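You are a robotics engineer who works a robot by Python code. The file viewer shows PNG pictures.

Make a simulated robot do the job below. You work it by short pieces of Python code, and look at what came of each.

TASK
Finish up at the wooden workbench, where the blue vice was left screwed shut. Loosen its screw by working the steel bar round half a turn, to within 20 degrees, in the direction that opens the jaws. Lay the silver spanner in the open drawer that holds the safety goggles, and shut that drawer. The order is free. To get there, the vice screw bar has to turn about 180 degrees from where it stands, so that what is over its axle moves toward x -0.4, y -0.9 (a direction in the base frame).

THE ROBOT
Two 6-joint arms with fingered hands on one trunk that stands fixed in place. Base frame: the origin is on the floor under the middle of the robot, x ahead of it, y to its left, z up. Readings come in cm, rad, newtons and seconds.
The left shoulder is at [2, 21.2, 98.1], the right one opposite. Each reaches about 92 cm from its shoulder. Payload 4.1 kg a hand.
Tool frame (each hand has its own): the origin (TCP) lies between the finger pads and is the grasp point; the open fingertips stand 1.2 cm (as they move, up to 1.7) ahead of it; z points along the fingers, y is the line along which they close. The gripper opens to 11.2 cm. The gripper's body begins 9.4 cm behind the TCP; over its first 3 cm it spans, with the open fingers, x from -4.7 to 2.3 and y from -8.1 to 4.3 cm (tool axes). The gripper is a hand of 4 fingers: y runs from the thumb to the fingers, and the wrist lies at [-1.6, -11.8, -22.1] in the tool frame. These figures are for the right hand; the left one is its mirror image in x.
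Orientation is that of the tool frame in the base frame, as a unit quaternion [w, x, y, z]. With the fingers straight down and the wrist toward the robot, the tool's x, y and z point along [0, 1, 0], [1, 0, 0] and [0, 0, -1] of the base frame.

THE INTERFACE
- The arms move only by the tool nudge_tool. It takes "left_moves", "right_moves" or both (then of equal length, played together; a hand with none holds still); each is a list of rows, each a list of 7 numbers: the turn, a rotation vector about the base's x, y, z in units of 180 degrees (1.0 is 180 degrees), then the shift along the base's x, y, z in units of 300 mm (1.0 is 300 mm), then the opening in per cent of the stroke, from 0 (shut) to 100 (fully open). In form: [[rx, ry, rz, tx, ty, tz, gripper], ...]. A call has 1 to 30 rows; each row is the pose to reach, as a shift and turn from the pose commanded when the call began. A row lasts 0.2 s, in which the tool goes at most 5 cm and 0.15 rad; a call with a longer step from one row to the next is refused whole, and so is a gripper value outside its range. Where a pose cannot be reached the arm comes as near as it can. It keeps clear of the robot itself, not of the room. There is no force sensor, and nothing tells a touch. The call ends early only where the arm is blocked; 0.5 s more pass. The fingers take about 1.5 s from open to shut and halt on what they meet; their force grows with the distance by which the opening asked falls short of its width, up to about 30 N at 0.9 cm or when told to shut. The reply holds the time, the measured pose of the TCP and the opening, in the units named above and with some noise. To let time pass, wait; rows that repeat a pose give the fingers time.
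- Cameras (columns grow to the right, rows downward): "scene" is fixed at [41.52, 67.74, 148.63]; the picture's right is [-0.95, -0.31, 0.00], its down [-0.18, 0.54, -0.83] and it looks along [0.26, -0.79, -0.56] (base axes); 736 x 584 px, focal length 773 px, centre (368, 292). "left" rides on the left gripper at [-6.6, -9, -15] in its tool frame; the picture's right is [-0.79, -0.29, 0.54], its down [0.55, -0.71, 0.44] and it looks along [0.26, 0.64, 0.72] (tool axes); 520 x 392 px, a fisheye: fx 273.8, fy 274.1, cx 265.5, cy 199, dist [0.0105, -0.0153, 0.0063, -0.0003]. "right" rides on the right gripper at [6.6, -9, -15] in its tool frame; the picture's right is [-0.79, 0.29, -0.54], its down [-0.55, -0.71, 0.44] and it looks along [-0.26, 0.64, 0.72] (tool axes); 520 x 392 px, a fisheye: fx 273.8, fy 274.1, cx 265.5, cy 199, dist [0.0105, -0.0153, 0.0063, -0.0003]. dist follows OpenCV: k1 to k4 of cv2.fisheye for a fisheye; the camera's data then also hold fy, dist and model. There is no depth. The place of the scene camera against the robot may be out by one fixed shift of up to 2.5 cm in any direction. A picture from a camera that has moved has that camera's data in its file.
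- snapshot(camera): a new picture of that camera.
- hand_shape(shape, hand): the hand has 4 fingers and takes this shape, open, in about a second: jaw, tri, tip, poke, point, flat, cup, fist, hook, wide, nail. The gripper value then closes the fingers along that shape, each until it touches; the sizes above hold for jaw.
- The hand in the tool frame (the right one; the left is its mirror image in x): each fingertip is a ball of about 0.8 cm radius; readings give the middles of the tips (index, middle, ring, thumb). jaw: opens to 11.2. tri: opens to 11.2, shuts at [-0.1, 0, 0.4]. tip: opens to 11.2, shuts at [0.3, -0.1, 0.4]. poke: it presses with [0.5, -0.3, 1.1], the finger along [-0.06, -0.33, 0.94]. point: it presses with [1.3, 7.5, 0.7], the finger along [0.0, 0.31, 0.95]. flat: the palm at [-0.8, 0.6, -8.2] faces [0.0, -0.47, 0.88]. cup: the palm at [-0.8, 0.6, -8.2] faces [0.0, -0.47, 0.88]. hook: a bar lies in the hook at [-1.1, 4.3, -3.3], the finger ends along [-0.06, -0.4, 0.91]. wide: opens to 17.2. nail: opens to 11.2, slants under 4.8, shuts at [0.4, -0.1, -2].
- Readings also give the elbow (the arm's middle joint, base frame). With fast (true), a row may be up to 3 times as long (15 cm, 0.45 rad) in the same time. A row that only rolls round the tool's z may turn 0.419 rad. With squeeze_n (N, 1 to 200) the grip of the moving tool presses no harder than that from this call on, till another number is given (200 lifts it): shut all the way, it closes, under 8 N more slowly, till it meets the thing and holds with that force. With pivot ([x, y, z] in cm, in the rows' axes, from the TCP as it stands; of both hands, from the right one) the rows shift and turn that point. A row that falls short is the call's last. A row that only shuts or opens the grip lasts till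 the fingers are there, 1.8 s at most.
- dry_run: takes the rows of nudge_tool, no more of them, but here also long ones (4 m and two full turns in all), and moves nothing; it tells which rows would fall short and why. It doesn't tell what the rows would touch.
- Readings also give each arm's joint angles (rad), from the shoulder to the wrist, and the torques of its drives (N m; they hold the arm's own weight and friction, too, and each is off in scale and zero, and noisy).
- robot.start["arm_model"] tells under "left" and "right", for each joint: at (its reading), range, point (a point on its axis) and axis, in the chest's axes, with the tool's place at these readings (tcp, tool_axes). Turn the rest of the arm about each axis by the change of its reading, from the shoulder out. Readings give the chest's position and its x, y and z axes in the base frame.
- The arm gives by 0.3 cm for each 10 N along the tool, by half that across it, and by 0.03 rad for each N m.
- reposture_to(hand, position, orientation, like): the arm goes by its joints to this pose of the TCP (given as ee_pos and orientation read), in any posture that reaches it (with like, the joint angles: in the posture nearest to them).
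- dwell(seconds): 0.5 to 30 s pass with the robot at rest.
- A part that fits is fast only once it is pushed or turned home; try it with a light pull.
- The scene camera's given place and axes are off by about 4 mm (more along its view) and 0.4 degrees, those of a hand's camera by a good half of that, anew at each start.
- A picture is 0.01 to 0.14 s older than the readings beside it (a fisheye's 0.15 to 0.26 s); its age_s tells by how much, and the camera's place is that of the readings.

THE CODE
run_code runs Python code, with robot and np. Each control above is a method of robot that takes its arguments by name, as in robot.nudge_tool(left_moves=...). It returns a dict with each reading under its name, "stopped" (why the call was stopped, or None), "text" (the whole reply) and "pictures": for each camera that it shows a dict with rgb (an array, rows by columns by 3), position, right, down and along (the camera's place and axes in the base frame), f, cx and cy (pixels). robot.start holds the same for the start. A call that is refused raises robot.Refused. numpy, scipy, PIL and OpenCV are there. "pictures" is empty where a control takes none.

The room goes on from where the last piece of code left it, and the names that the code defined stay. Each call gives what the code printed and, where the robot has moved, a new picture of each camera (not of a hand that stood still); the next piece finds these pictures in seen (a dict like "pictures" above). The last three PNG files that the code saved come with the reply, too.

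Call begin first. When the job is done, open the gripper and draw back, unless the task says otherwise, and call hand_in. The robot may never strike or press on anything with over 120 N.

Request:
begin()

```text
The code runs in /workdir/runs/start0.
t: 0.0
left_ee_pos: [53.61, 20.52, 110.88]
left_orientation: [0.001, 0.684, 0.729, 0.0]
left_finger_gap: 11.16
left_shape: jaw
left_fingertips: [[-1.15, 6.37, 0.35], [1.14, 6.41, 0.44], [3.45, 6.47, 0.0], [-0.01, -6.4, 0.21]]
left_joint angles: [-0.396, 0.23, 0.0, 1.703, -0.768, 0.84, 0.761]
left_joint torques: [-4.37, -10.07, 0.31, -7.44, -1.32, -0.78, -0.01]
left_elbow: [13.04, 29.05, 132.76]
right_ee_pos: [50.91, -14.7, 114.63]
right_orientation: [0.0, 0.685, 0.729, 0.0]
right_finger_gap: 11.15
right_shape: jaw
right_fingertips: [[1.27, 6.3, 0.44], [-1.09, 6.37, 0.37], [-3.41, 6.42, 0.03], [0.0, -6.41, 0.25]]
right_joint angles: [-0.552, 0.218, 0.0, 1.639, -0.693, 0.944, 0.691]
right_joint torques: [-4.11, -9.64, 0.15, -7.46, -1.35, -0.64, 0.06]
right_elbow: [11.9, -27.56, 133.7]
chest position: [-0.06, 0.03, 98.08]
chest axes: [[1.0, 0.0, 0.0], [0.0, 1.0, 0.0], [0.0, 0.0, 1.0]]
at 0 s; pictures: scene, right, left
```

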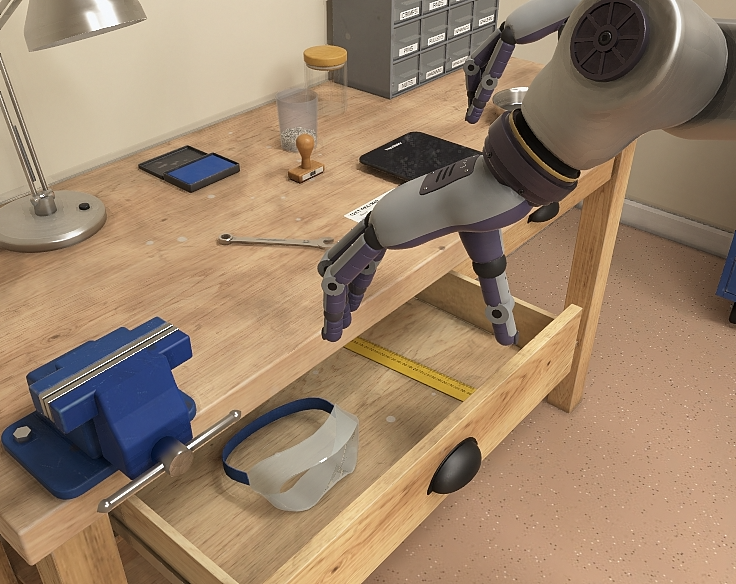

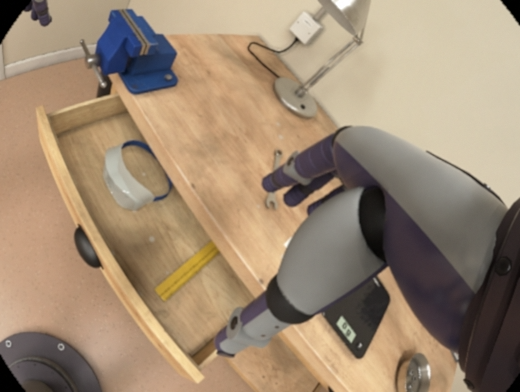

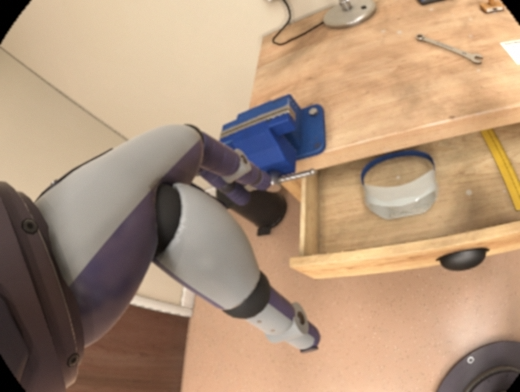

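```python
import numpy as np, cv2, pickle
from PIL import Image
from scipy.spatial.transform import Rotation as R
np.set_printoptions(precision=3, suppress=True)
S=robot.start
print(S.keys())
for k,v in S['pictures'].items():
    print(k,{a:b for a,b in v.items() if a!='rgb'})
print(S['arm_model'])
print(S['text'])
for k,v in S['pictures'].items():
    im=Image.fromarray(v['rgb']); im=im.resize((im.width*2,im.height*2),Image.LANCZOS); im.save(f's_{k}.png')
```

```text
dict_keys(['stopped', 'text', 't', 'left_ee_pos', 'left_orientation', 'left_finger_gap', 'left_shape', 'left_fingertips', 'left_joint angles', 'left_joint torques', 'left_elbow', 'right_ee_pos', 'right_orientation', 'right_finger_gap', 'right_shape', 'right_fingertips', 'right_joint angles', 'right_joint torques', 'right_elbow', 'chest position', 'chest axes', 'pictures', 'arm_model'])
scene {'position': array([ 41.52,  67.74, 148.63]), 'right': array([-0.951, -0.31 ,  0.   ]), 'down': array([-0.175,  0.536, -0.826]), 'along': array([ 0.256, -0.785, -0.564]), 'f': 773.4, 'cx': 368.0, 'cy': 292.0, 'age_s': 0.075}
right {'position': array([ 41.54,  -8.65, 129.58]), 'right': array([ 0.335, -0.773,  0.539]), 'down': array([-0.674, -0.596, -0.436]), 'along': array([ 0.658, -0.217, -0.721]), 'f': 273.8, 'cx': 265.5, 'cy': 199.0, 'fy': 274.1, 'dist': array([ 0.011, -0.015,  0.006, -0.   ]), 'model': 'fisheye', 'age_s': 0.204}
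left {'position': array([ 45.11,  13.28, 125.91]), 'right': array([-0.237, -0.809, -0.538]), 'down': array([-0.744,  0.508, -0.435]), 'along': array([ 0.625,  0.297, -0.722]), 'f': 273.8, 'cx': 265.5, 'cy': 199.0, 'fy': 274.1, 'dist': array([ 0.011, -0.015,  0.006, -0.   ]), 'model': 'fisheye', 'age_s': 0.175}
{'left': {'at': [-0.39636, 0.23038, 0.0, 1.70309, -0.76794, 0.83898, 0.76184], 'range': [[-2.25147, 2.25147], [-1.46608, 2.05949], [0.0, 0.0], [0.03491, 2.56563], [-2.86234, 2.86234], [-2.00713, 2.00713], [-3.00197, 3.00197]], 'point': [[2.0, 15.66, -15.14], [2.0, 21.19, 0.0], [4.35, 24.0, 10.55], [13.1, 28.97, 34.86], [22.04, 25.53, 36.33], [41.67, 21.46, 34.93], [45.88, 21.72, 29.34]], 'axis': [[0.0, 0.3429, 0.9394], [0.3861, 0.8665, -0.3163], [0.0, 0.0, 0.0], [0.3861, 0.8665, -0.3163], [-0.8624, 0.4608, 0.2096], [0.5051, 0.7566, 0.4152], [-0.6006, -0.0373, 0.7987]], 'slides': [False, False, False, False, False, False, False], 'tcp': [53.57, 20.55, 12.79], 'tool_axes': [[-0.0622, 0.9981, -0.0001], [0.9981, 0.0622, 0.0], [0.0, -0.0002, -1.0]]}, 'right': {'at': [-0.55083, 0.21852, 0.0, 1.63834, -0.69342, 0.94405, 0.69132], 'range': [[-2.25147, 2.25147], [-1.46608, 2.05949], [0.0, 0.0], [0.03491, 2.56563], [-2.86234, 2.86234], [-2.00713, 2.00713], [-3.00197, 3.00197]], 'point': [[2.0, -15.66, -15.14], [2.0, -21.19, 0.0], [4.06, -23.74, 10.68], [11.9, -27.67, 35.48], [20.12, -23.25, 38.1], [39.2, -17.01, 38.73], [43.41, -16.75, 33.14]], 'axis': [[0.0, 0.3429, -0.9394], [-0.5234, 0.8004, 0.2922], [0.0, 0.0, 0.0], [-0.5234, 0.8004, 0.2922], [0.8175, 0.5685, -0.0929], [-0.5562, 0.7371, -0.3838], [0.6007, 0.0375, -0.7986]], 'slides': [False, False, False, False, False, False, False], 'tcp': [50.9, -14.63, 16.59], 'tool_axes': [[-0.0623, 0.9981, 0.0], [0.9981, 0.0623, 0.0001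], [0.0001, 0.0, -1.0]]}}
t: 0.0
left_ee_pos: [53.61, 20.52, 110.88]
left_orientation: [0.001, 0.684, 0.729, 0.0]
left_finger_gap: 11.16
left_shape: jaw
left_fingertips: [[-1.15, 6.37, 0.35], [1.14, 6.41, 0.44], [3.45, 6.47, 0.0], [-0.01, -6.4, 0.21]]
left_joint angles: [-0.396, 0.23, 0.0, 1.703, -0.768, 0.84, 0.761]
left_joint torques: [-4.37, -10.07, 0.31, -7.44, -1.32, -0.78, -0.01]
left_elbow: [13.04, 29.05, 132.76]
right_ee_pos: [50.91, -14.7, 114.63]
right_orientation: [0.0, 0.685, 0.729, 0.0]
right_finger_gap: 11.15
right_shape: jaw
right_fingertips: [[1.27, 6.3, 0.44], [-1.09, 6.37, 0.37], [-3.41, 6.42, 0.03], [0.0, -6.41, 0.25]]
right_joint angles: [-0.552, 0.218, 0.0, 1.639, -0.693, 0.944, 0.691]
right_joint torques: [-4.11, -9.64, 0.15, -7.46, -1.35, -0.64, 0.06]
right_elbow: [11.9, -27.56, 133.7]
chest position: [-0.06, 0.03, 98.08]
chest axes: [[1.0, 0.0, 0.0], [0.0, 1.0, 0.0], [0.0, 0.0, 1.0]]
at 0 s; pictures: s_scene.png, s_right.png, s_left.png
```

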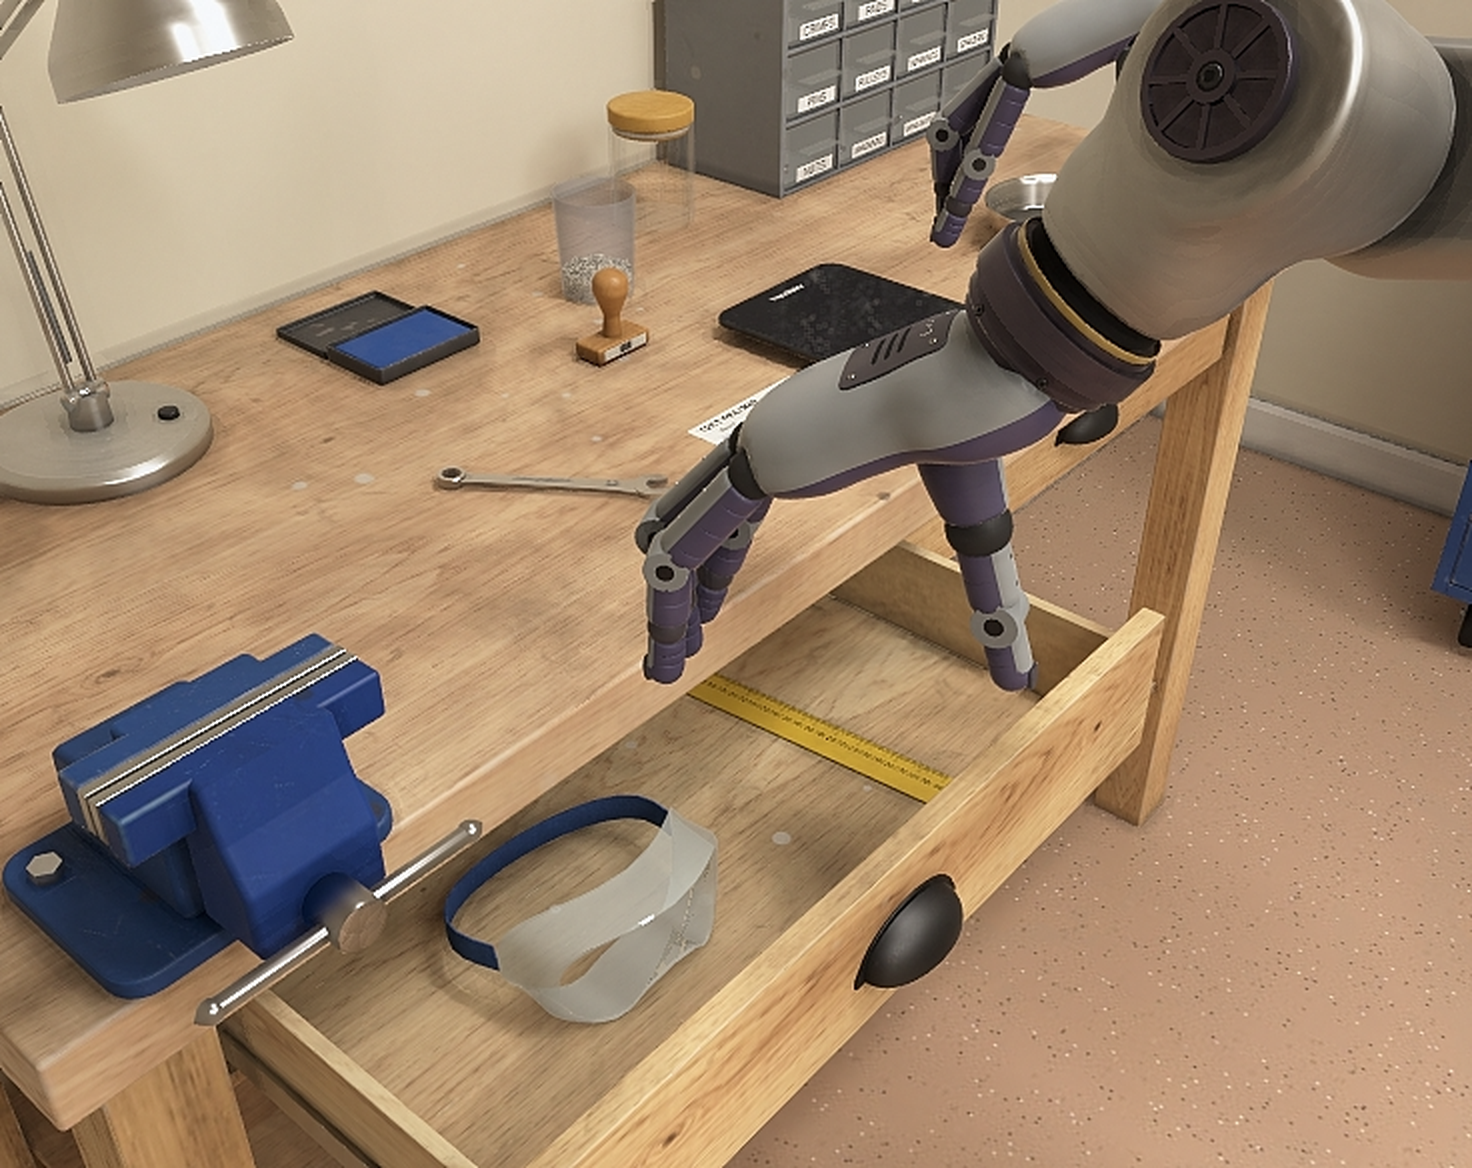

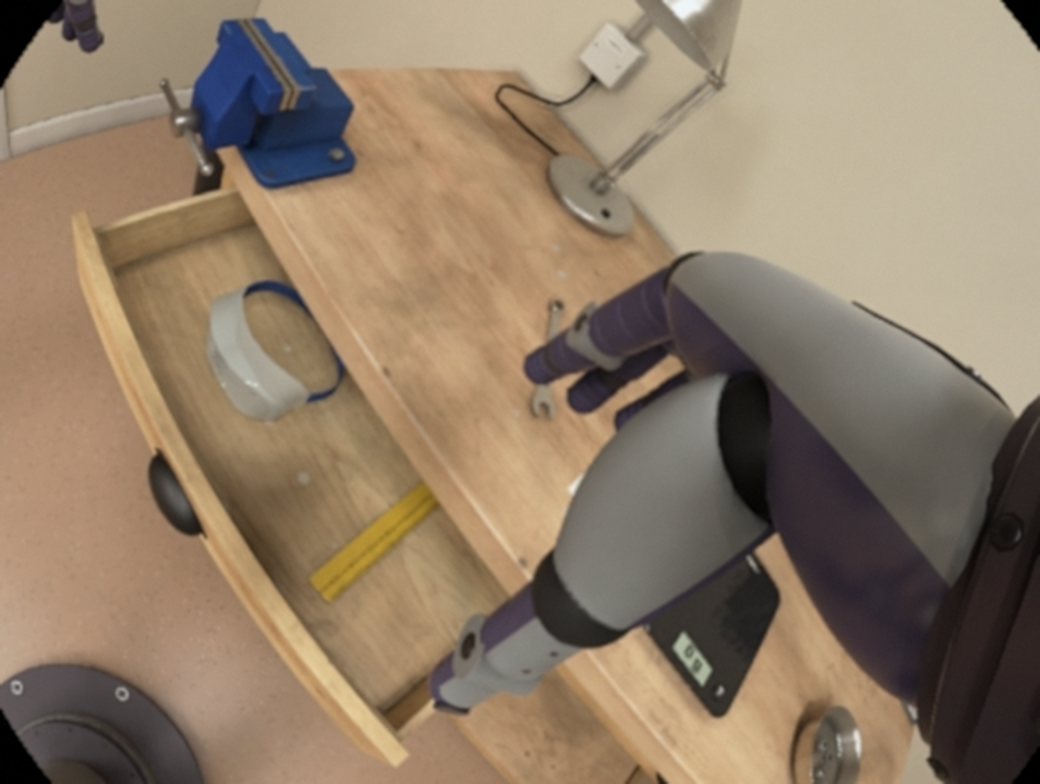

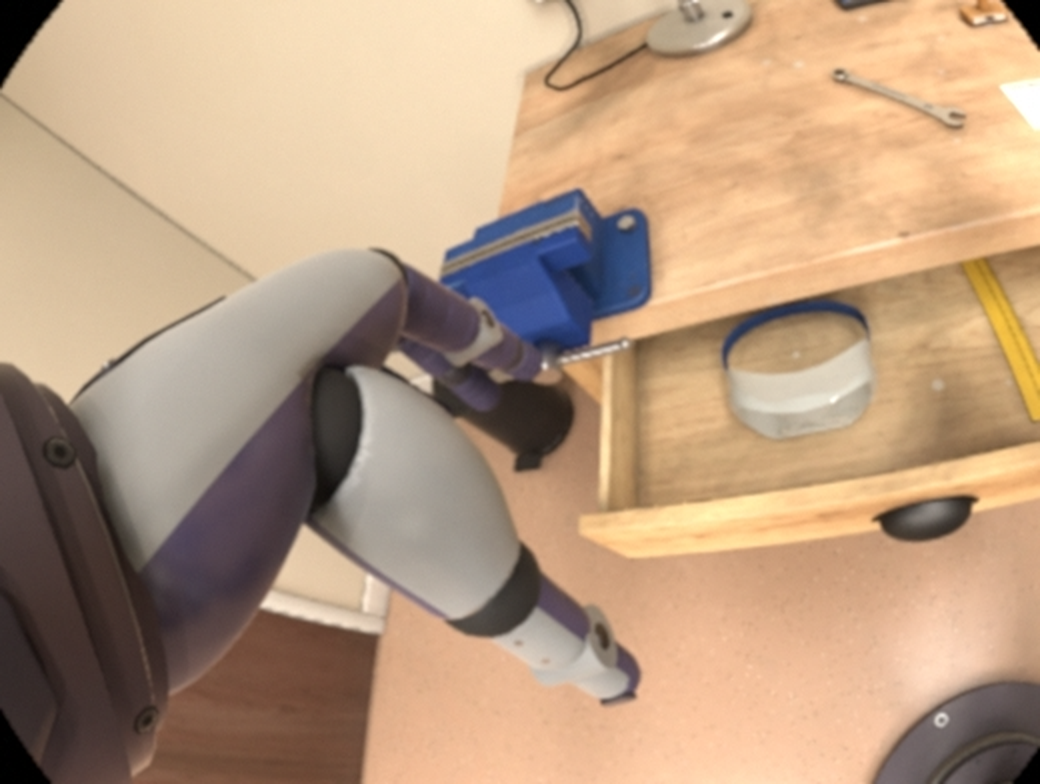

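```python
DIST=np.array([0.0105,-0.0153,0.0063,-0.0003])
def ray(c,u,v):
    x=(u-c['cx'])/c['f']; y=(v-c['cy'])/c.get('fy',c['f'])
    if c.get('model')=='fisheye':
        td=np.hypot(x,y); th=td
        for _ in range(20):
            th=td/(1+DIST[0]*th**2+DIST[1]*th**4+DIST[2]*th**6+DIST[3]*th**8)
        s=np.sin(th)/max(td,1e-9); d=np.array([x*s,y*s,np.cos(th)])
    else: d=np.array([x,y,1.])
    w=d[0]*np.array(c['right'])+d[1]*np.array(c['down'])+d[2]*np.array(c['along'])
    return np.array(c['position'],float), w/np.linalg.norm(w)
def proj(c,P):
    d=np.array(P,float)-c['position']
    x,y,z=d@c['right'],d@c['down'],d@c['along']
    if c.get('model')=='fisheye':
        r=np.hypot(x,y); th=np.arctan2(r,z); td=th*(1+DIST[0]*th**2+DIST[1]*th**4+DIST[2]*th**6+DIST[3]*th**8)
        return np.array([c['cx']+c['f']*td*x/max(r,1e-9), c['cy']+c['fy']*td*y/max(r,1e-9)])
    return np.array([c['cx']+c['f']*x/z,c['cy']+c['f']*y/z])
def tri(obs):
    A=np.zeros((3,3));b=np.zeros(3);rs=[]
    for c,u,v in obs:
        o,d=ray(c,u,v);M=np.eye(3)-np.outer(d,d);A+=M;b+=M@o;rs.append((o,d))
    P=np.linalg.solve(A,b)
    return P,np.array([np.linalg.norm(np.cross(P-o,d)) for o,d in rs])
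def onz(c,u,v,z):
    o,d=ray(c,u,v); return o+d*(z-o[2])/d[2]
P0=S['pictures']; sc,rc,lc=P0['scene'],P0['right'],P0['left']
def h(c,u,v): return (c,(u-.5)/2,(v-.5)/2)
pts={
 'ring':[h(sc,451,477),h(rc,556,307),h(lc,841,76)],
 'open':[h(sc,655,486),h(rc,543,405),h(lc,953,118)],
 'barR':[h(sc,474,828),h(rc,207,168),h(lc,627,345)],
 'barL':[h(sc,206,1015),h(rc,166,86)],
 'hub':[h(sc,362,925),h(rc,177,123),h(lc,545,372)],
 'bolt':[h(rc,337,155),h(lc,626,222)],
 'lampbtn':[h(sc,168,411),h(rc,606,213),h(lc,727,15)],
 'spot':[h(sc,781,838),h(rc,303,478),h(lc,937,385)],
 'knot':[h(sc,884,496),h(rc,523,562)],
 'knot2':[h(rc,386,371),h(lc,903,234)],
 'drawerL':[h(rc,78,214),h(lc,582,517)],
 'drawerR':[h(sc,1163,615),h(rc,398,765)],
 'handle':[h(sc,915,930),h(rc,172,495),h(lc,927,520)],
}
for k,o in pts.items():
    print(k,*tri(o), '| hands only', tri([x for x in o if x[0] is not sc])[0] if sum(x[0] is not sc for x in o)>1 else '')
```

```text
ring [ 91.189 -18.067  90.845] [0.874 0.469 0.593] | hands only [ 92.334 -18.453  89.449]
open [ 76.89  -21.248  91.29 ] [0.55  0.335 0.773] | hands only [ 78.6   -22.24   89.216]
barR [71.922 17.276 94.357] [0.157 0.191 0.253] | hands only [72.532 17.632 93.558]
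barL [78.371 31.031 93.356] [0.261 0.261] | hands only 
hub [74.318 24.449 94.005] [0.044 0.106 0.116] | hands only [74.649 24.689 93.631]
bolt [88.127 12.255 90.933] [0.176 0.176] | hands only [88.127 12.255 90.933]
lampbtn [114.502 -17.643  92.335] [1.132 0.548 0.638] | hands only [115.466 -17.785  91.248]
spot [63.035 -6.502 74.928] [0.432 0.289 0.598] | hands only [63.937 -6.738 73.061]
knot [ 61.038 -25.7    91.568] [0.106 0.106] | hands only 
knot2 [70.793 -7.511 88.696] [0.118 0.118] | hands only [70.793 -7.511 88.696]
drawerL [65.352 29.    84.736] [0.519 0.519] | hands only [65.352 29.    84.736]
drawerR [ 41.297 -25.341  85.857] [0.769 0.769] | hands only 
handle [52.088  2.45  78.637] [0.56  0.351 0.67 ] | hands only [52.721  2.539 76.544]
at 0 s; pictures: none, as the robot has not moved
```

```python
from scipy.optimize import least_squares
AM=S['arm_model']; CH=np.array([0,0,98.1])
def fk(hand,q,full=False):
    m=AM[hand]; Rm=np.eye(3); t=np.zeros(3); P=[]
    for i in range(7):
        a=np.array(m['axis'][i]); p=np.array(m['point'][i])
        P.append(Rm@p+t+CH)
        if np.linalg.norm(a)<.5: continue
        Ri=R.from_rotvec(a/np.linalg.norm(a)*(q[i]-m['at'][i])).as_matrix()
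        t=Rm@(p-Ri@p)+t; Rm=Rm@Ri
    pos=Rm@np.array(m['tcp'])+t+CH; Rt=Rm@np.array(m['tool_axes']).T
    return (pos,Rt,np.array(P)) if full else (pos,Rt)
IDX=[0,1,3,4,5,6]
def ik(hand,pos,Rt,q0):
    rg=np.array(AM[hand]['range'])[IDX]
    def full(x):
        q=np.zeros(7);q[IDX]=x;return q
    def f(x):
        p,Rr=fk(hand,full(x)); return np.r_[p-pos,20*R.from_matrix(Rr@Rt.T).as_rotvec()]
    x0=np.clip(np.array(q0)[IDX],rg[:,0]+1e-3,rg[:,1]-1e-3)
    r=least_squares(f,x0,bounds=(rg[:,0],rg[:,1]),max_nfev=60)
    return full(r.x),np.linalg.norm(r.fun)
def q2R(q): return R.from_quat([q[1],q[2],q[3],q[0]]).as_matrix()
def R2q(M):
    q=R.from_matrix(M).as_quat(); return [float(q[3]),float(q[0]),float(q[1]),float(q[2])]
def frame(z,y):
    z=np.array(z,float);z/=np.linalg.norm(z);y=np.array(y,float);y-=z*(y@z);y/=np.linalg.norm(y)
    return np.c_[np.cross(y,z),y,z]
def rot(ax,deg): 
    ax=np.array(ax,float); return R.from_rotvec(ax/np.linalg.norm(ax)*np.radians(deg)).as_matrix()
last=S
CMD={hd:[np.array(S[hd+'_ee_pos'],float),q2R(S[hd+'_orientation']),100.] for hd in('left','right')}
def meas(hd,r=None):
    r=r or last; return np.array(r[hd+'_ee_pos'],float),q2R(r[hd+'_orientation'])
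def show(hd,r=None):
    r=r or last; p,M=meas(hd,r)
    print(hd,'pos',p,'err',p-CMD[hd][0],'rerr deg',np.degrees(R.from_matrix(M@CMD[hd][1].T).as_rotvec()),'gap',r[hd+'_finger_gap'],'\n  q',r[hd+'_joint angles'],'tau',r[hd+'_joint torques'],'stopped',r['stopped'])
def mkrows(hd,wps,step=3.,astep=.11):
    # wps: list of (pos,R,grip) ; returns absolute poses
    p0,M0,g0=CMD[hd]; out=[]
    for p,M,g in wps:
        p=p0 if p is None else np.array(p,float); M=M0 if M is None else M; g=g0 if g is None else g
        rv=R.from_matrix(M@M0.T).as_rotvec()
        n=max(1,int(np.ceil(max(np.linalg.norm(p-p0)/step,np.linalg.norm(rv)/astep)-1e-6)))
        for i in range(1,n+1):
            s=i/n; out.append((p0+(p-p0)*s,R.from_rotvec(rv*s).as_matrix()@M0,g))
        p0,M0,g0=p,M,g
    return out
def rel(hd,ab):
    p0,M0,_=CMD[hd]
    return [[float(x) for x in np.r_[R.from_matrix(M@M0.T).as_rotvec()/np.pi,(p-p0)/30.,g]] for p,M,g in ab]
def go(hd,wps,step=3.,astep=.11,quiet=False,**kw):
    global last
    ab=mkrows(hd,wps,step,astep)
    while ab:
        ch=ab[:25];ab=ab[25:]
        r=robot.nudge_tool(**{hd+'_moves':rel(hd,ch)},**kw); last=r
        CMD[hd]=[ch[-1][0].copy(),ch[-1][1].copy(),ch[-1][2]]
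        p,M=meas(hd)
        if r['stopped'] or np.linalg.norm(p-CMD[hd][0])>1.5:
            print('!!',r['text']); show(hd); return r
    if not quiet: show(hd)
    return r
def dry(hd,wps,step=4.9,astep=.14):
    ab=mkrows(hd,wps,step,astep)
    if len(ab)>30: ab=[ab[int(i)] for i in np.linspace(0,len(ab)-1,30)]
    r=robot.dry_run(**{hd+'_moves':rel(hd,ab)}); print(r['text']); return r
def snap(c): return robot.snapshot(camera=c)['pictures'][c]
def crop(c,box,s,name,grid=0):
    im=Image.fromarray(c['rgb']).crop(box); im=im.resize((int(im.width*s),int(im.height*s)),Image.BICUBIC); im.save(name)
r=robot.hand_shape(shape='nail',hand='right'); last=r; print(r['text'])
```

```text
t: 0.9
left_ee_pos: [53.61, 20.52, 110.89]
left_orientation: [0.001, 0.684, 0.729, 0.0]
left_finger_gap: 11.16
left_shape: jaw
left_fingertips: [[-1.15, 6.37, 0.35], [1.14, 6.41, 0.44], [3.45, 6.47, 0.0], [-0.01, -6.4, 0.21]]
left_joint angles: [-0.396, 0.23, 0.0, 1.703, -0.768, 0.84, 0.761]
left_joint torques: [-4.28, -10.2, 0.27, -7.36, -1.33, -0.78, -0.01]
left_elbow: [13.04, 29.05, 132.76]
right_ee_pos: [50.91, -14.7, 114.63]
right_orientation: [0.0, 0.685, 0.729, 0.0]
right_finger_gap: 11.18
right_shape: nail
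right_fingertips: [[1.27, 6.3, 0.44], [-1.07, -1.5, -3.42], [-2.66, -1.81, -3.76], [0.0, -6.41, 0.25]]
right_joint angles: [-0.552, 0.218, 0.0, 1.639, -0.695, 0.944, 0.691]
right_joint torques: [-4.26, -9.85, -0.03, -7.56, -1.29, -0.65, 0.03]
right_elbow: [11.9, -27.56, 133.7]
chest position: [-0.06, 0.03, 98.08]
chest axes: [[1.0, 0.0, 0.0], [0.0, 1.0, 0.0], [0.0, 0.0, 1.0]]
at 1 s; pictures: scene
```

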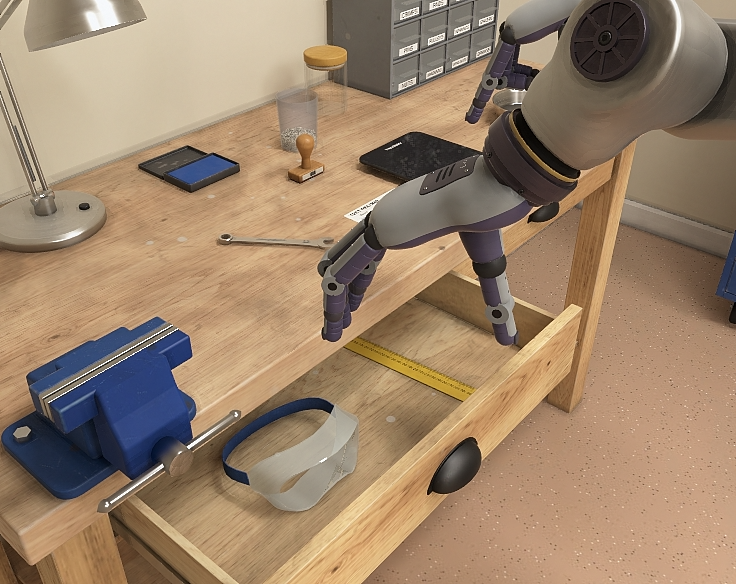

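```python
views=[('start',P0)]
pl,Ml,_=CMD['left']; pr,Mr,_=CMD['right']
print(ik('left',np.array([36,30,110.]),Ml,last['left_joint angles']))
go('left',[([36,30,110],None,None)])
Mt=rot([0,0,1],-20)@Mr
print(ik('right',np.array([68,-18,108.]),Mt,last['right_joint angles']))
go('right',[([68,-18,108],Mt,30)])
print(last['right_fingertips'])
```

```text
(array([-0.327, -0.296,  0.   ,  2.183, -0.72 ,  0.828,  0.657]), np.float64(7.079429780976248e-12))
left pos [ 36.02  30.14 109.87] err [ 0.02  0.14 -0.13] rerr deg [-0.078 -0.084 -0.162] gap 11.18 
  q [-0.319, -0.3, 0.0, 2.189, -0.719, 0.82, 0.649] tau [-1.02, -0.61, 0.25, -7.62, -1.2, -0.78, -0.05] stopped None
(array([-0.359,  0.715,  0.   ,  1.044, -0.787,  1.035,  0.827]), np.float64(1.781806624173154e-14))
right pos [ 67.9  -18.03 108.09] err [-0.1  -0.03  0.09] rerr deg [-0.045  0.252 -0.077] gap 2.97 
  q [-0.36, 0.716, 0.0, 1.038, -0.782, 1.04, 0.824] tau [-6.95, -18.39, 0.41, -7.08, -1.35, -0.55, 0.05] stopped None
[[0.8, 1.85, -2.18], [-1.11, -1.69, -3.84], [-2.72, -2.19, -4.78], [0.08, -2.0, -2.06]]
at 5 s; pictures: scene, right, left
```

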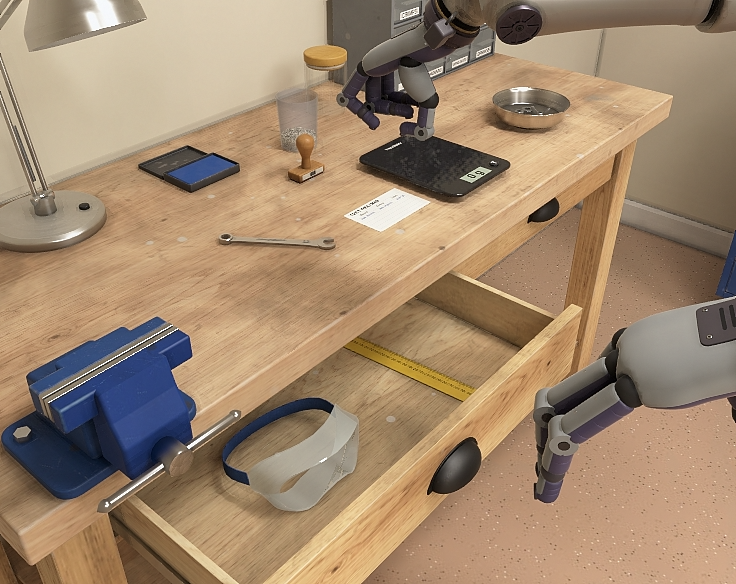

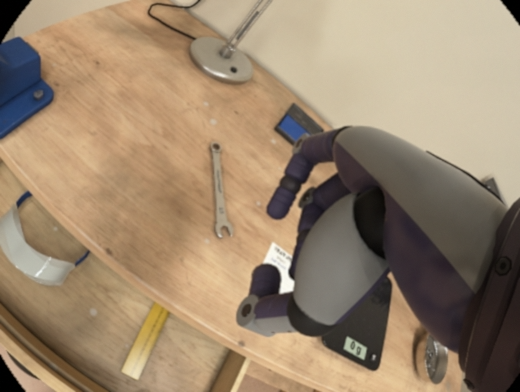

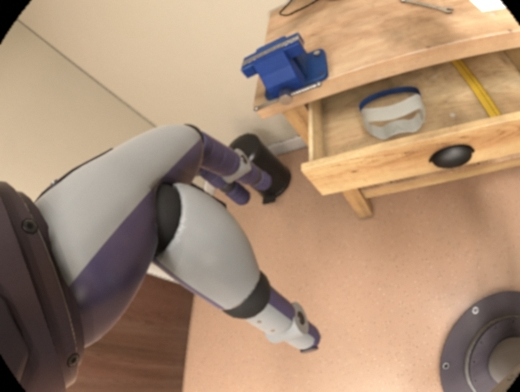

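```python
V1=dict(seen)
Mt2=rot([0,1,0],-15)@rot([0,0,1],-75)@frame([0,0,-1],[1,0,0])
p2=np.array([76,-20,101.])
print(ik('right',p2,Mt2,last['right_joint angles']))
dry('right',[(p2,Mt2,30)])
crop(V1['right'],(130,30,330,290),4,'a.png')
crop(V1['scene'],(190,190,390,290),6,'b.png')
```

```text
(array([-0.34 ,  1.216,  0.   ,  0.415, -1.08 ,  1.426,  1.761]), np.float64(1.1932545560952859))
right hand would fall short: row 7, 8 (row 7: the arm is stretched; short by 0.5 cm and 0.052 rad; no clear posture reaches the last pose from here; it does with the tool turned by [0.436, -0.262, 0.122] rad about the base axes)
right fingertips at the last pose, as now bent (base frame): [[76.6, -21.6, 103.5], [73.6, -18.6, 104.3], [71.7, -18.5, 104.8], [75.0, -17.9, 102.9]]
at 5 s; pictures: scene, a.png, b.png
```

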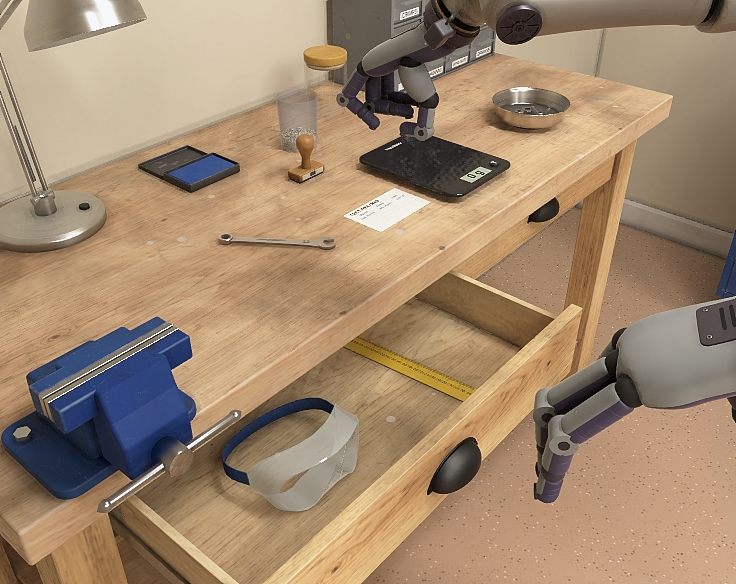

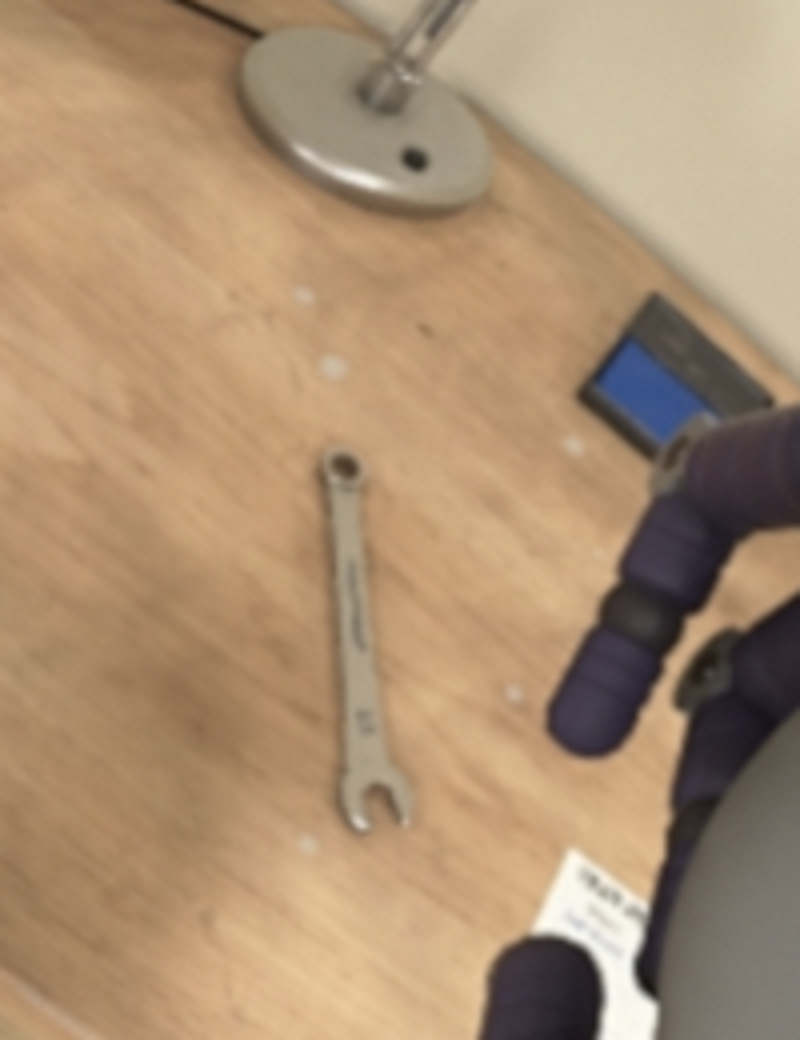

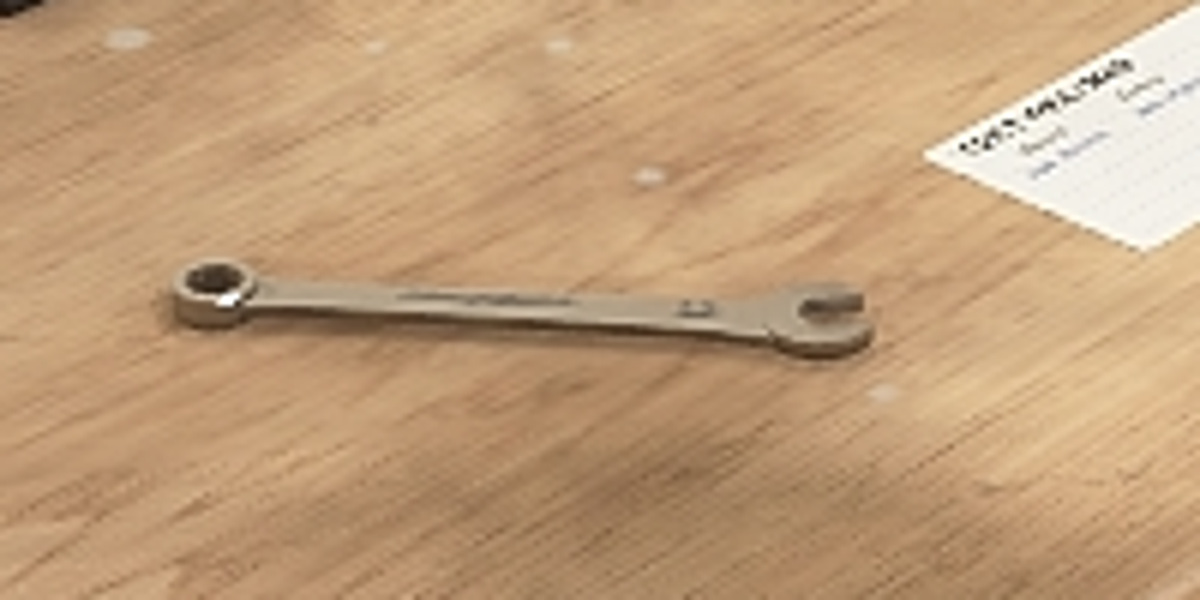

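```python
r1=V1['right']; s1=V1['scene']
def cr(c,box,s,u,v): return (c,box[0]+(u+.5)/s-.5,box[1]+(v+.5)/s-.5)
A=lambda u,v:cr(r1,(130,30),4,u,v); B=lambda u,v:cr(s1,(190,190),6,u,v)
print('ring',tri([A(345,466),h(rc,556,307),h(lc,841,76)]))
print('open',tri([A(377,800),h(rc,543,405),h(lc,953,118)]))
print('spot1',tri([A(333,367),h(rc,560,274),h(lc,799,64)]))
print('card',tri([A(571,849),h(lc,1001,86)]))
print('btn',tri([A(414,158),h(rc,606,213),h(lc,727,15)]))
ax=np.array([0.966,0.26,0]); yv=np.array([0.26,-0.966,0])
for x in [80,82,84,85.5]:
  for lean in [15,20,25,30,35,40]:
    z=np.array([0,0,-1])*np.cos(np.radians(lean))+ax*np.sin(np.radians(lean))
    M=frame(z,yv); tip=np.array([x,-22.2+(x-78.6)*.27,90.3]); p=tip-M@np.array([.4,-.1,-2])
    q,e=ik('right',p,M,last['right_joint angles']); print(x,lean,q,round(e,2))
```

```text
ring (array([ 92.935, -18.663,  89.153]), array([0.276, 0.236, 0.136]))
open (array([ 78.66 , -22.36 ,  89.145]), array([0.135, 0.102, 0.055]))
spot1 (array([ 98.614, -16.982,  89.218]), array([0.082, 0.198, 0.125]))
card (array([ 79.069, -31.123,  89.072]), array([0.102, 0.102]))
btn (array([115.226, -17.695,  91.335]), array([0.081, 0.064, 0.057]))
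80 15 [-0.219  1.367  0.     0.418 -1.052  1.216  1.842] 1.58
80 20 [-0.215  1.369  0.     0.419 -1.059  1.183  1.891] 0.51
80 25 [-0.202  1.231  0.     0.756 -1.172  1.038  2.143] 0.0
80 30 [-0.181  1.141  0.     0.99  -1.325  0.921  2.385] 0.0
80 35 [-0.158  1.088  0.     1.144 -1.49   0.843  2.609] 0.0
80 40 [-0.131  1.054  0.     1.257 -1.669  0.795  2.829] 0.0
82 15 [-0.216  1.376  0.     0.421 -1.076  1.162  1.867] 2.87
82 20 [-0.211  1.379  0.     0.423 -1.084  1.128  1.918] 1.81
82 25 [-0.207  1.383  0.     0.425 -1.097  1.093  1.972] 0.75
82 30 [-0.195  1.286  0.     0.666 -1.2    0.987  2.18 ] 0.0
82 35 [-0.171  1.185  0.     0.933 -1.385  0.869  2.46 ] 0.0
82 40 [-0.144  1.133  0.     1.087 -1.571  0.8    2.702] 0.0
84 15 [-0.211  1.386  0.     0.425 -1.101  1.107  1.894] 4.18
84 20 [-0.207  1.389  0.     0.426 -1.112  1.073  1.946] 3.13
84 25 [-0.202  1.393  0.     0.428 -1.128  1.038  2.003] 2.09
84 30 [-0.197  1.399  0.     0.431 -1.149  1.002  2.064] 1.06
84 35 [-0.192  1.405  0.     0.433 -1.176  0.967  2.131] 0.05
84 40 [-0.16   1.241  0.     0.85  -1.44   0.822  2.525] 0.0
85.5 15 [-0.208  1.393  0.     0.427 -1.122  1.067  1.915] 5.18
85.5 20 [-0.202  1.397  0.     0.429 -1.134  1.032  1.969] 4.13
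85.5 25 [-0.197  1.401  0.     0.431 -1.152  0.996  2.027] 3.1
85.5 30 [-0.192  1.407  0.     0.433 -1.175  0.96   2.09 ] 2.09
85.5 35 [-0.186  1.414  0.     0.436 -1.205  0.924  2.159] 1.09
85.5 40 [-0.179  1.423  0.     0.438 -1.244  0.888  2.236] 0.12
at 5 s; pictures: none, as the robot has not moved
```

```python
for nm,(u,v) in dict(c1=(344,215),c2=(380,231),c3=(430,203),c4=(394,188)).items(): print(nm,onz({**sc,'position':sc['position']+np.array([.6,0,-1.5])},u,v,89))
go('right',[(None,None,100)],quiet=True)
r=robot.hand_shape(shape='poke',hand='right'); last=r; print(r['right_fingertips'],r['right_finger_gap'])
Mp=rot([0,1,0],-20)@frame([0,0,-1],[1,0,0])
tipP=np.array([.5,-.3,1.1])
tgt=np.array([80.3,-21.9,95.])
print(ik('right',tgt-Mp@tipP,Mp,last['right_joint angles']))
print([ (Mp@(np.array(t)-tipP)).round(1) for t in r['right_fingertips']])
```

```text
c1 [ 78.719 -32.252  89.   ]
c2 [ 71.887 -29.22   89.   ]
c3 [ 66.953 -40.295  89.   ]
c4 [ 73.946 -43.595  89.   ]
[[0.64, -0.05, 0.43], [-1.05, -1.24, -2.62], [-2.71, -2.06, -3.93], [1.58, 0.01, -3.9]] 0.0
(array([-0.034,  0.859,  0.   ,  1.276, -1.629,  0.217,  1.351]), np.float64(3.724626983611344e-14))
[array([0. , 0.1, 0.7]), array([-2.2, -1.5,  3.2]), array([-3.4, -3.2,  4.1]), array([-1.4,  1.1,  4.8])]
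at 11 s; pictures: scene, right
```

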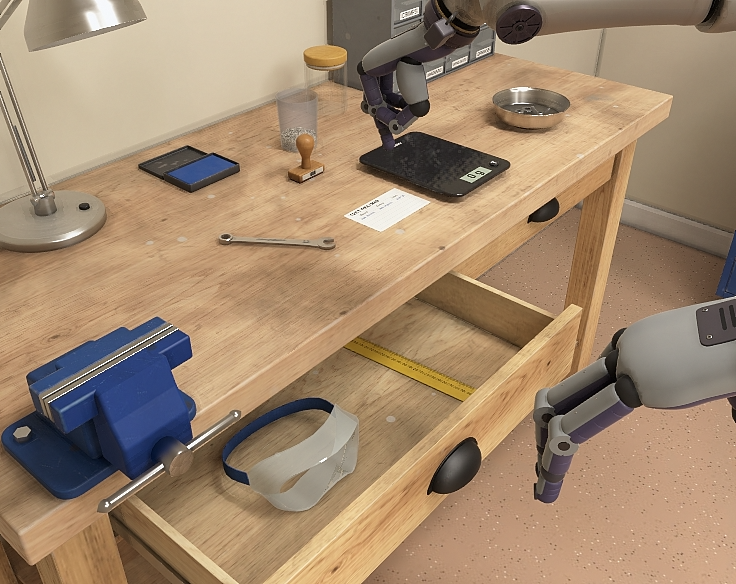

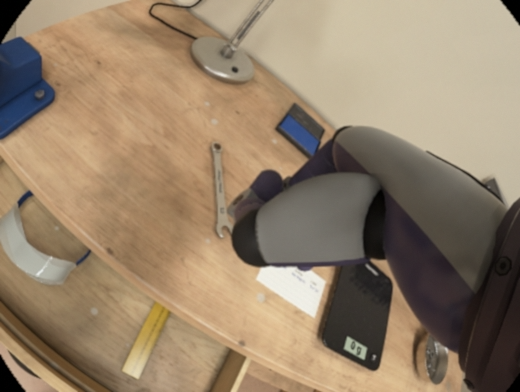

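```python
Mp=rot([0,1,0],-16)@rot([0,0,1],-20)@frame([0,0,-1],[1,0,0])
ball=np.array([.64,-.05,.43])
for t in ([80.3,-21.9,95.],[80.3,-21.9,90.3],[68,-23,90.3]):
    print(ik('right',np.array(t)-Mp@ball,Mp,last['right_joint angles']))
def tips(hd,r=None):
    r=r or last; p,M=meas(hd,r); return p+np.array(r[hd+'_fingertips'])@M.T
go('right',[(np.array([78,-21.9,102.])-Mp@ball,Mp,None),(np.array([80.3,-21.9,94.])-Mp@ball,Mp,None)])
print(tips('right'))
```

```text
(array([-0.12 ,  0.92 ,  0.   ,  1.178, -1.412,  0.522,  1.451]), np.float64(2.3601420632776087e-14))
(array([-0.07 ,  0.955,  0.   ,  1.258, -1.651,  0.474,  1.69 ]), np.float64(2.3917549166158372e-14))
(array([ 0.005,  0.637,  0.   ,  1.879, -2.255,  0.541,  2.314]), np.float64(3.669924551399946e-13))
right pos [ 79.89 -22.51  94.46] err [-0.126  0.009  0.094] rerr deg [-0.059 -0.162  0.099] gap 0.0 
  q [-0.11, 0.922, 0.0, 1.206, -1.473, 0.508, 1.513] tau [-8.25, -22.8, 0.27, -7.59, -1.04, -0.36, 0.06] stopped None
[[ 80.155 -21.943  94.245]
 [ 77.142 -23.002  97.225]
 [ 75.811 -24.331  98.027]
 [ 78.491 -21.643  98.729]]
at 14 s; pictures: scene, right
```

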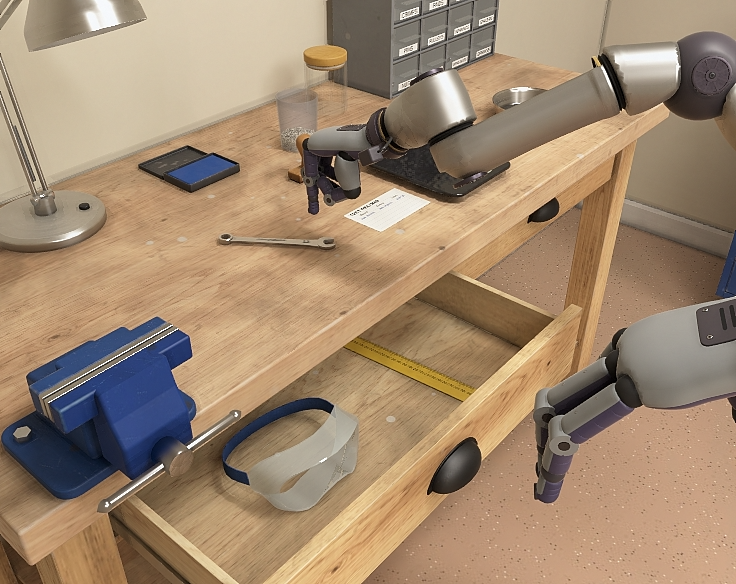

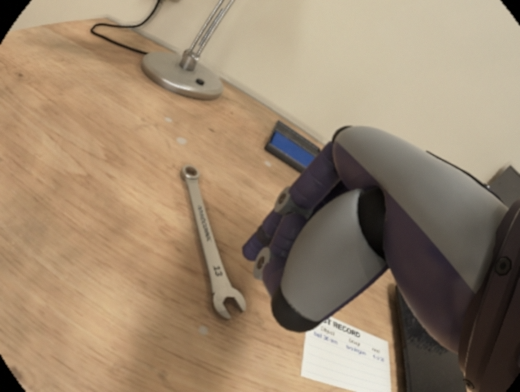

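```python
V2=dict(seen); r2=V2['right']; s2=V2['scene']; T2=tips('right')
crop(r2,(140,100,380,360),4,'a.png')
crop(s2,(200,140,400,290),5,'b.png')
print(proj(r2,T2[0]),proj(s2,T2[0]))
print((proj(r2,T2[0])-[140,100]+.5)*4,(proj(s2,T2[0])-[200,140]+.5)*5)
```

```text
[253.545 251.282] [306.117 222.781]
[456.179 607.128] [533.083 416.405]
at 14 s; pictures: a.png, b.png
```

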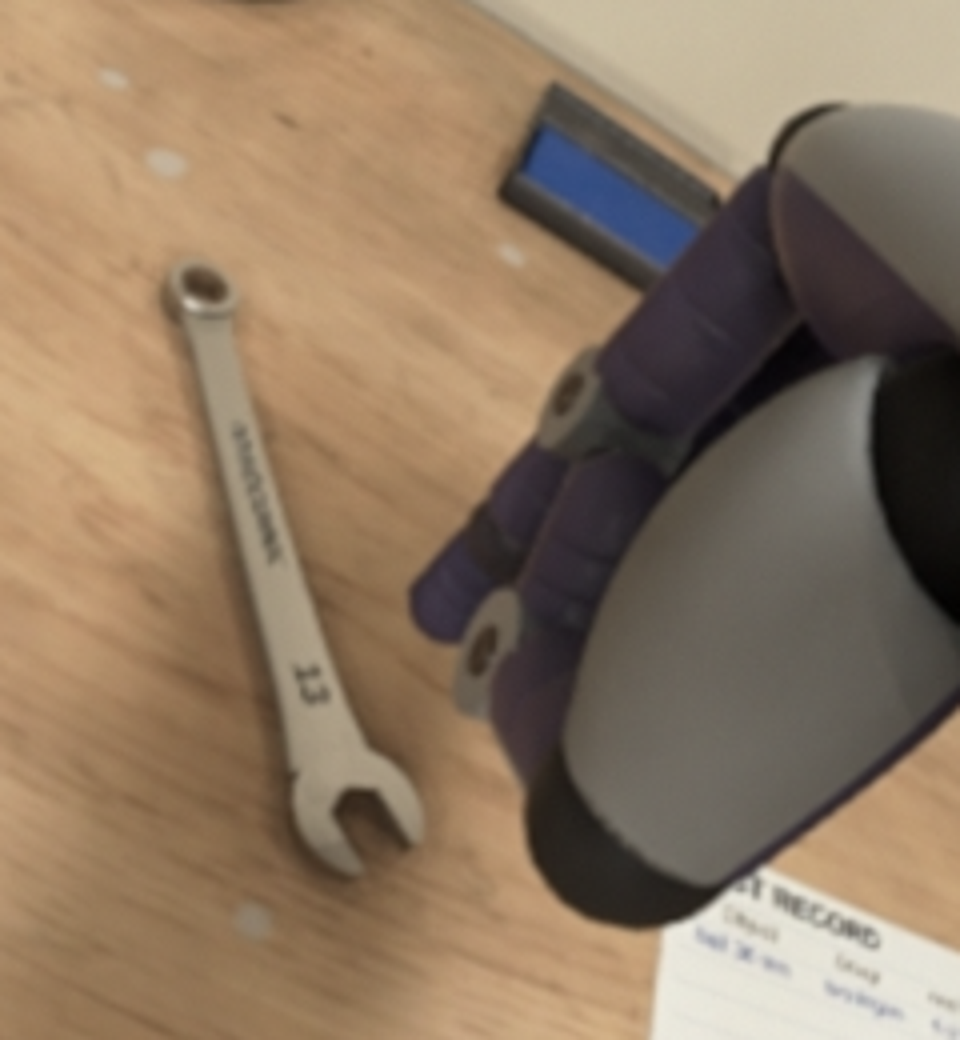

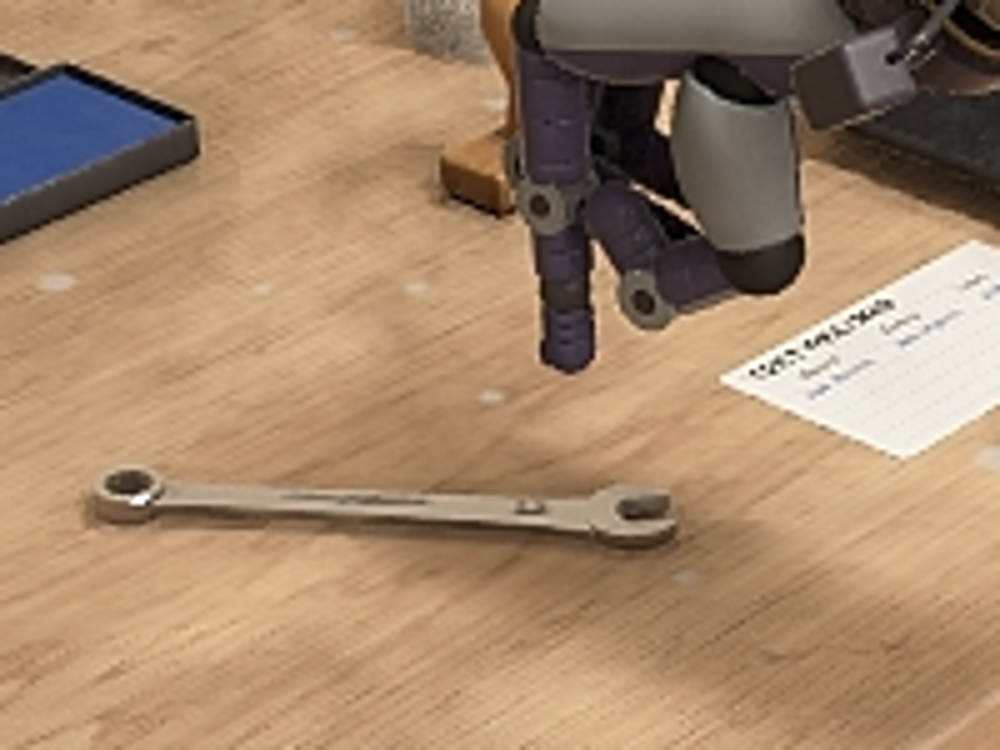

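```python
C=lambda u,v:cr(r2,(140,100),4,u,v); D=lambda u,v:cr(s2,(200,140),5,u,v)
G={}
G['ring']=(tri([C(204,285),A(345,466),h(lc,841,76)]),B(213,277))
G['13']=(tri([C(311,685),A(365,722)]),B(695,308))
G['throat']=(tri([C(355,788),A(375,782)]),B(800,300))
G['spot1']=(tri([C(166,163),A(333,367),h(lc,799,64)]),B(127,38))
G['spot2']=(tri([C(252,921),A(309,845)]),B(882,393))
G['spot3']=(tri([C(511,254),A(574,446)]),D(415,289))
G['btn']=(tri([A(414,158),h(rc,606,213),h(lc,727,15),(r2,200,82)]),h(sc,168,411))
G['tip']=((T2[0],0),D(567,348))
G['barR']=(tri([h(rc,207,168),h(lc,627,345)]),h(sc,474,828))
G['spot']=(tri([h(rc,303,478),h(lc,937,385),(r1,93,312)]),h(sc,781,838))
for k,v in G.items(): print(k,v[0])
def adj(c,x):
    Rr=R.from_rotvec(x[3:]).as_matrix()
    return {**c,'position':c['position']+x[:3],'right':Rr@c['right'],'down':Rr@c['down'],'along':Rr@c['along']}
def f(x):
    c=adj(sc,x); return np.r_[np.concatenate([(proj(c,v[0][0])-v[1][1:])/2 for v in G.values()]),x[:3]/2,x[3:]/.006]
XS=least_squares(f,np.zeros(6)).x; print(XS,f(XS))
SC=adj(sc,XS)
def scn(c): return adj(c,XS)
for z in (89.3,89.6): print(onz(*C(330,762),z),onz(*C(204,285),z+.3),onz(*C(311,685),z))
```

```text
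ring (array([ 93.183, -18.833,  89.035]), array([0.059, 0.212, 0.154]))
13 (array([ 81.752, -21.738,  88.764]), array([0.095, 0.095]))
throat (array([ 78.793, -21.972,  90.005]), array([0.065, 0.065]))
spot1 (array([ 99.234, -17.304,  88.686]), array([0.265, 0.144, 0.223]))
spot2 (array([ 76.46 , -20.426,  88.356]), array([0.021, 0.021]))
spot3 (array([102.369, -30.987,  87.998]), array([0.068, 0.068]))
btn (array([116.389, -18.049,  90.598]), array([0.221, 0.187, 0.26 , 0.37 ]))
tip (array([ 80.155, -21.943,  94.245]), 0)
barR (array([72.532, 17.632, 93.558]), array([0.019, 0.019]))
spot (array([63.93 , -6.794, 73.012]), array([0.159, 0.193, 0.104]))
[-1.88  -0.873  0.437  0.015  0.015  0.052] [  5.712  -1.35    4.511  -0.385   5.184  -1.74   -7.284  18.109   3.737
  -0.491 -29.318  -2.494   9.007  -3.593   5.493  -0.056  -0.131  -4.225
   0.29   -1.937  -0.94   -0.437   0.219   2.58    2.527   8.745]
[ 79.589 -21.815  89.3  ] [ 92.367 -18.674  89.6  ] [ 81.302 -21.508  89.3  ]
[ 79.424 -21.67   89.6  ] [ 91.978 -18.58   89.9  ] [ 81.107 -21.368  89.6  ]
at 14 s; pictures: none, as the robot has not moved
```

```python
for k in ('spot3','throat'): G.pop(k)
XS=least_squares(f,np.zeros(6),loss='soft_l1').x; print(XS,f(XS)); SC=adj(sc,XS)
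off=CMD['right'][0]-tips('right')[0]
def probe(hd,d,n,stepcm,fing=0,thr=0.12):
    d=np.array(d,float);e0=None
    for i in range(n):
        go(hd,[(CMD[hd][0]+d*stepcm,None,None)],quiet=True)
        t=tips(hd)[fing]; lag=(CMD[hd][0]-t)@d
        if e0 is None:e0=lag
        print(i,t,'lag %.2f'%(lag-e0),last[hd+'_fingertips'][fing],last[hd+'_joint torques'])
        if lag-e0>thr: break
go('right',[(np.array([79.9,-21.9,91.2])+off,None,None)],step=1.5)
probe('right',[0,0,-1],9,.2,thr=.1)
```

```text
[ 1.108 -1.351 -2.048  0.007  0.004  0.009] [ -0.116   0.506   0.019   0.362 -13.874  20.585   0.024  -0.123  -0.192
  -0.056   0.909   0.031   0.215  -1.175   0.186  -0.507   0.554  -0.676
  -1.024   1.163   0.633   1.502]
right pos [ 79.78 -22.3   91.38] err [0.019 0.176 0.059] rerr deg [-0.068 -0.175  0.164] gap 0.0 
  q [-0.077, 0.939, 0.0, 1.272, -1.648, 0.478, 1.688] tau [-8.78, -23.14, 0.36, -8.0, -0.66, -0.02, -0.02] stopped None
0 [ 80.115 -21.893  90.955] lag 0.00 [0.6, -0.01, 0.28] [-8.29, -22.65, 0.24, -7.63, -0.86, -0.07, 0.08]
1 [ 80.074 -21.922  90.755] lag -0.00 [0.6, -0.01, 0.28] [-7.97, -22.67, 0.19, -7.53, -0.81, -0.08, 0.07]
2 [ 79.984 -21.812  90.535] lag -0.02 [0.6, -0.01, 0.28] [-8.25, -22.98, 0.26, -7.76, -0.82, -0.07, 0.04]
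3 [ 79.955 -21.903  90.365] lag 0.01 [0.6, -0.01, 0.28] [-8.3, -22.68, 0.21, -7.68, -0.82, -0.06, 0.09]
4 [ 80.105 -21.803  90.135] lag -0.02 [0.6, -0.01, 0.28] [-8.27, -23.15, 0.24, -7.31, -0.81, -0.07, 0.06]
5 [ 79.975 -21.893  89.995] lag 0.04 [0.6, -0.01, 0.28] [-7.98, -22.78, 0.29, -7.34, -0.82, -0.08, 0.12]
6 [ 79.995 -21.893  89.815] lag 0.06 [0.6, -0.01, 0.28] [-8.45, -22.81, 0.2, -7.41, -0.84, 0.03, 0.08]
7 [ 79.995 -21.703  89.495] lag -0.06 [0.6, -0.01, 0.28] [-8.25, -23.11, 0.13, -7.36, -0.81, -0.01, 0.12]
8 [ 80.005 -21.903  89.395] lag 0.04 [0.6, -0.01, 0.28] [-7.77, -22.19, -0.06, -6.93, -0.82, -0.01, 0.09]
at 19 s; pictures: scene, right
```

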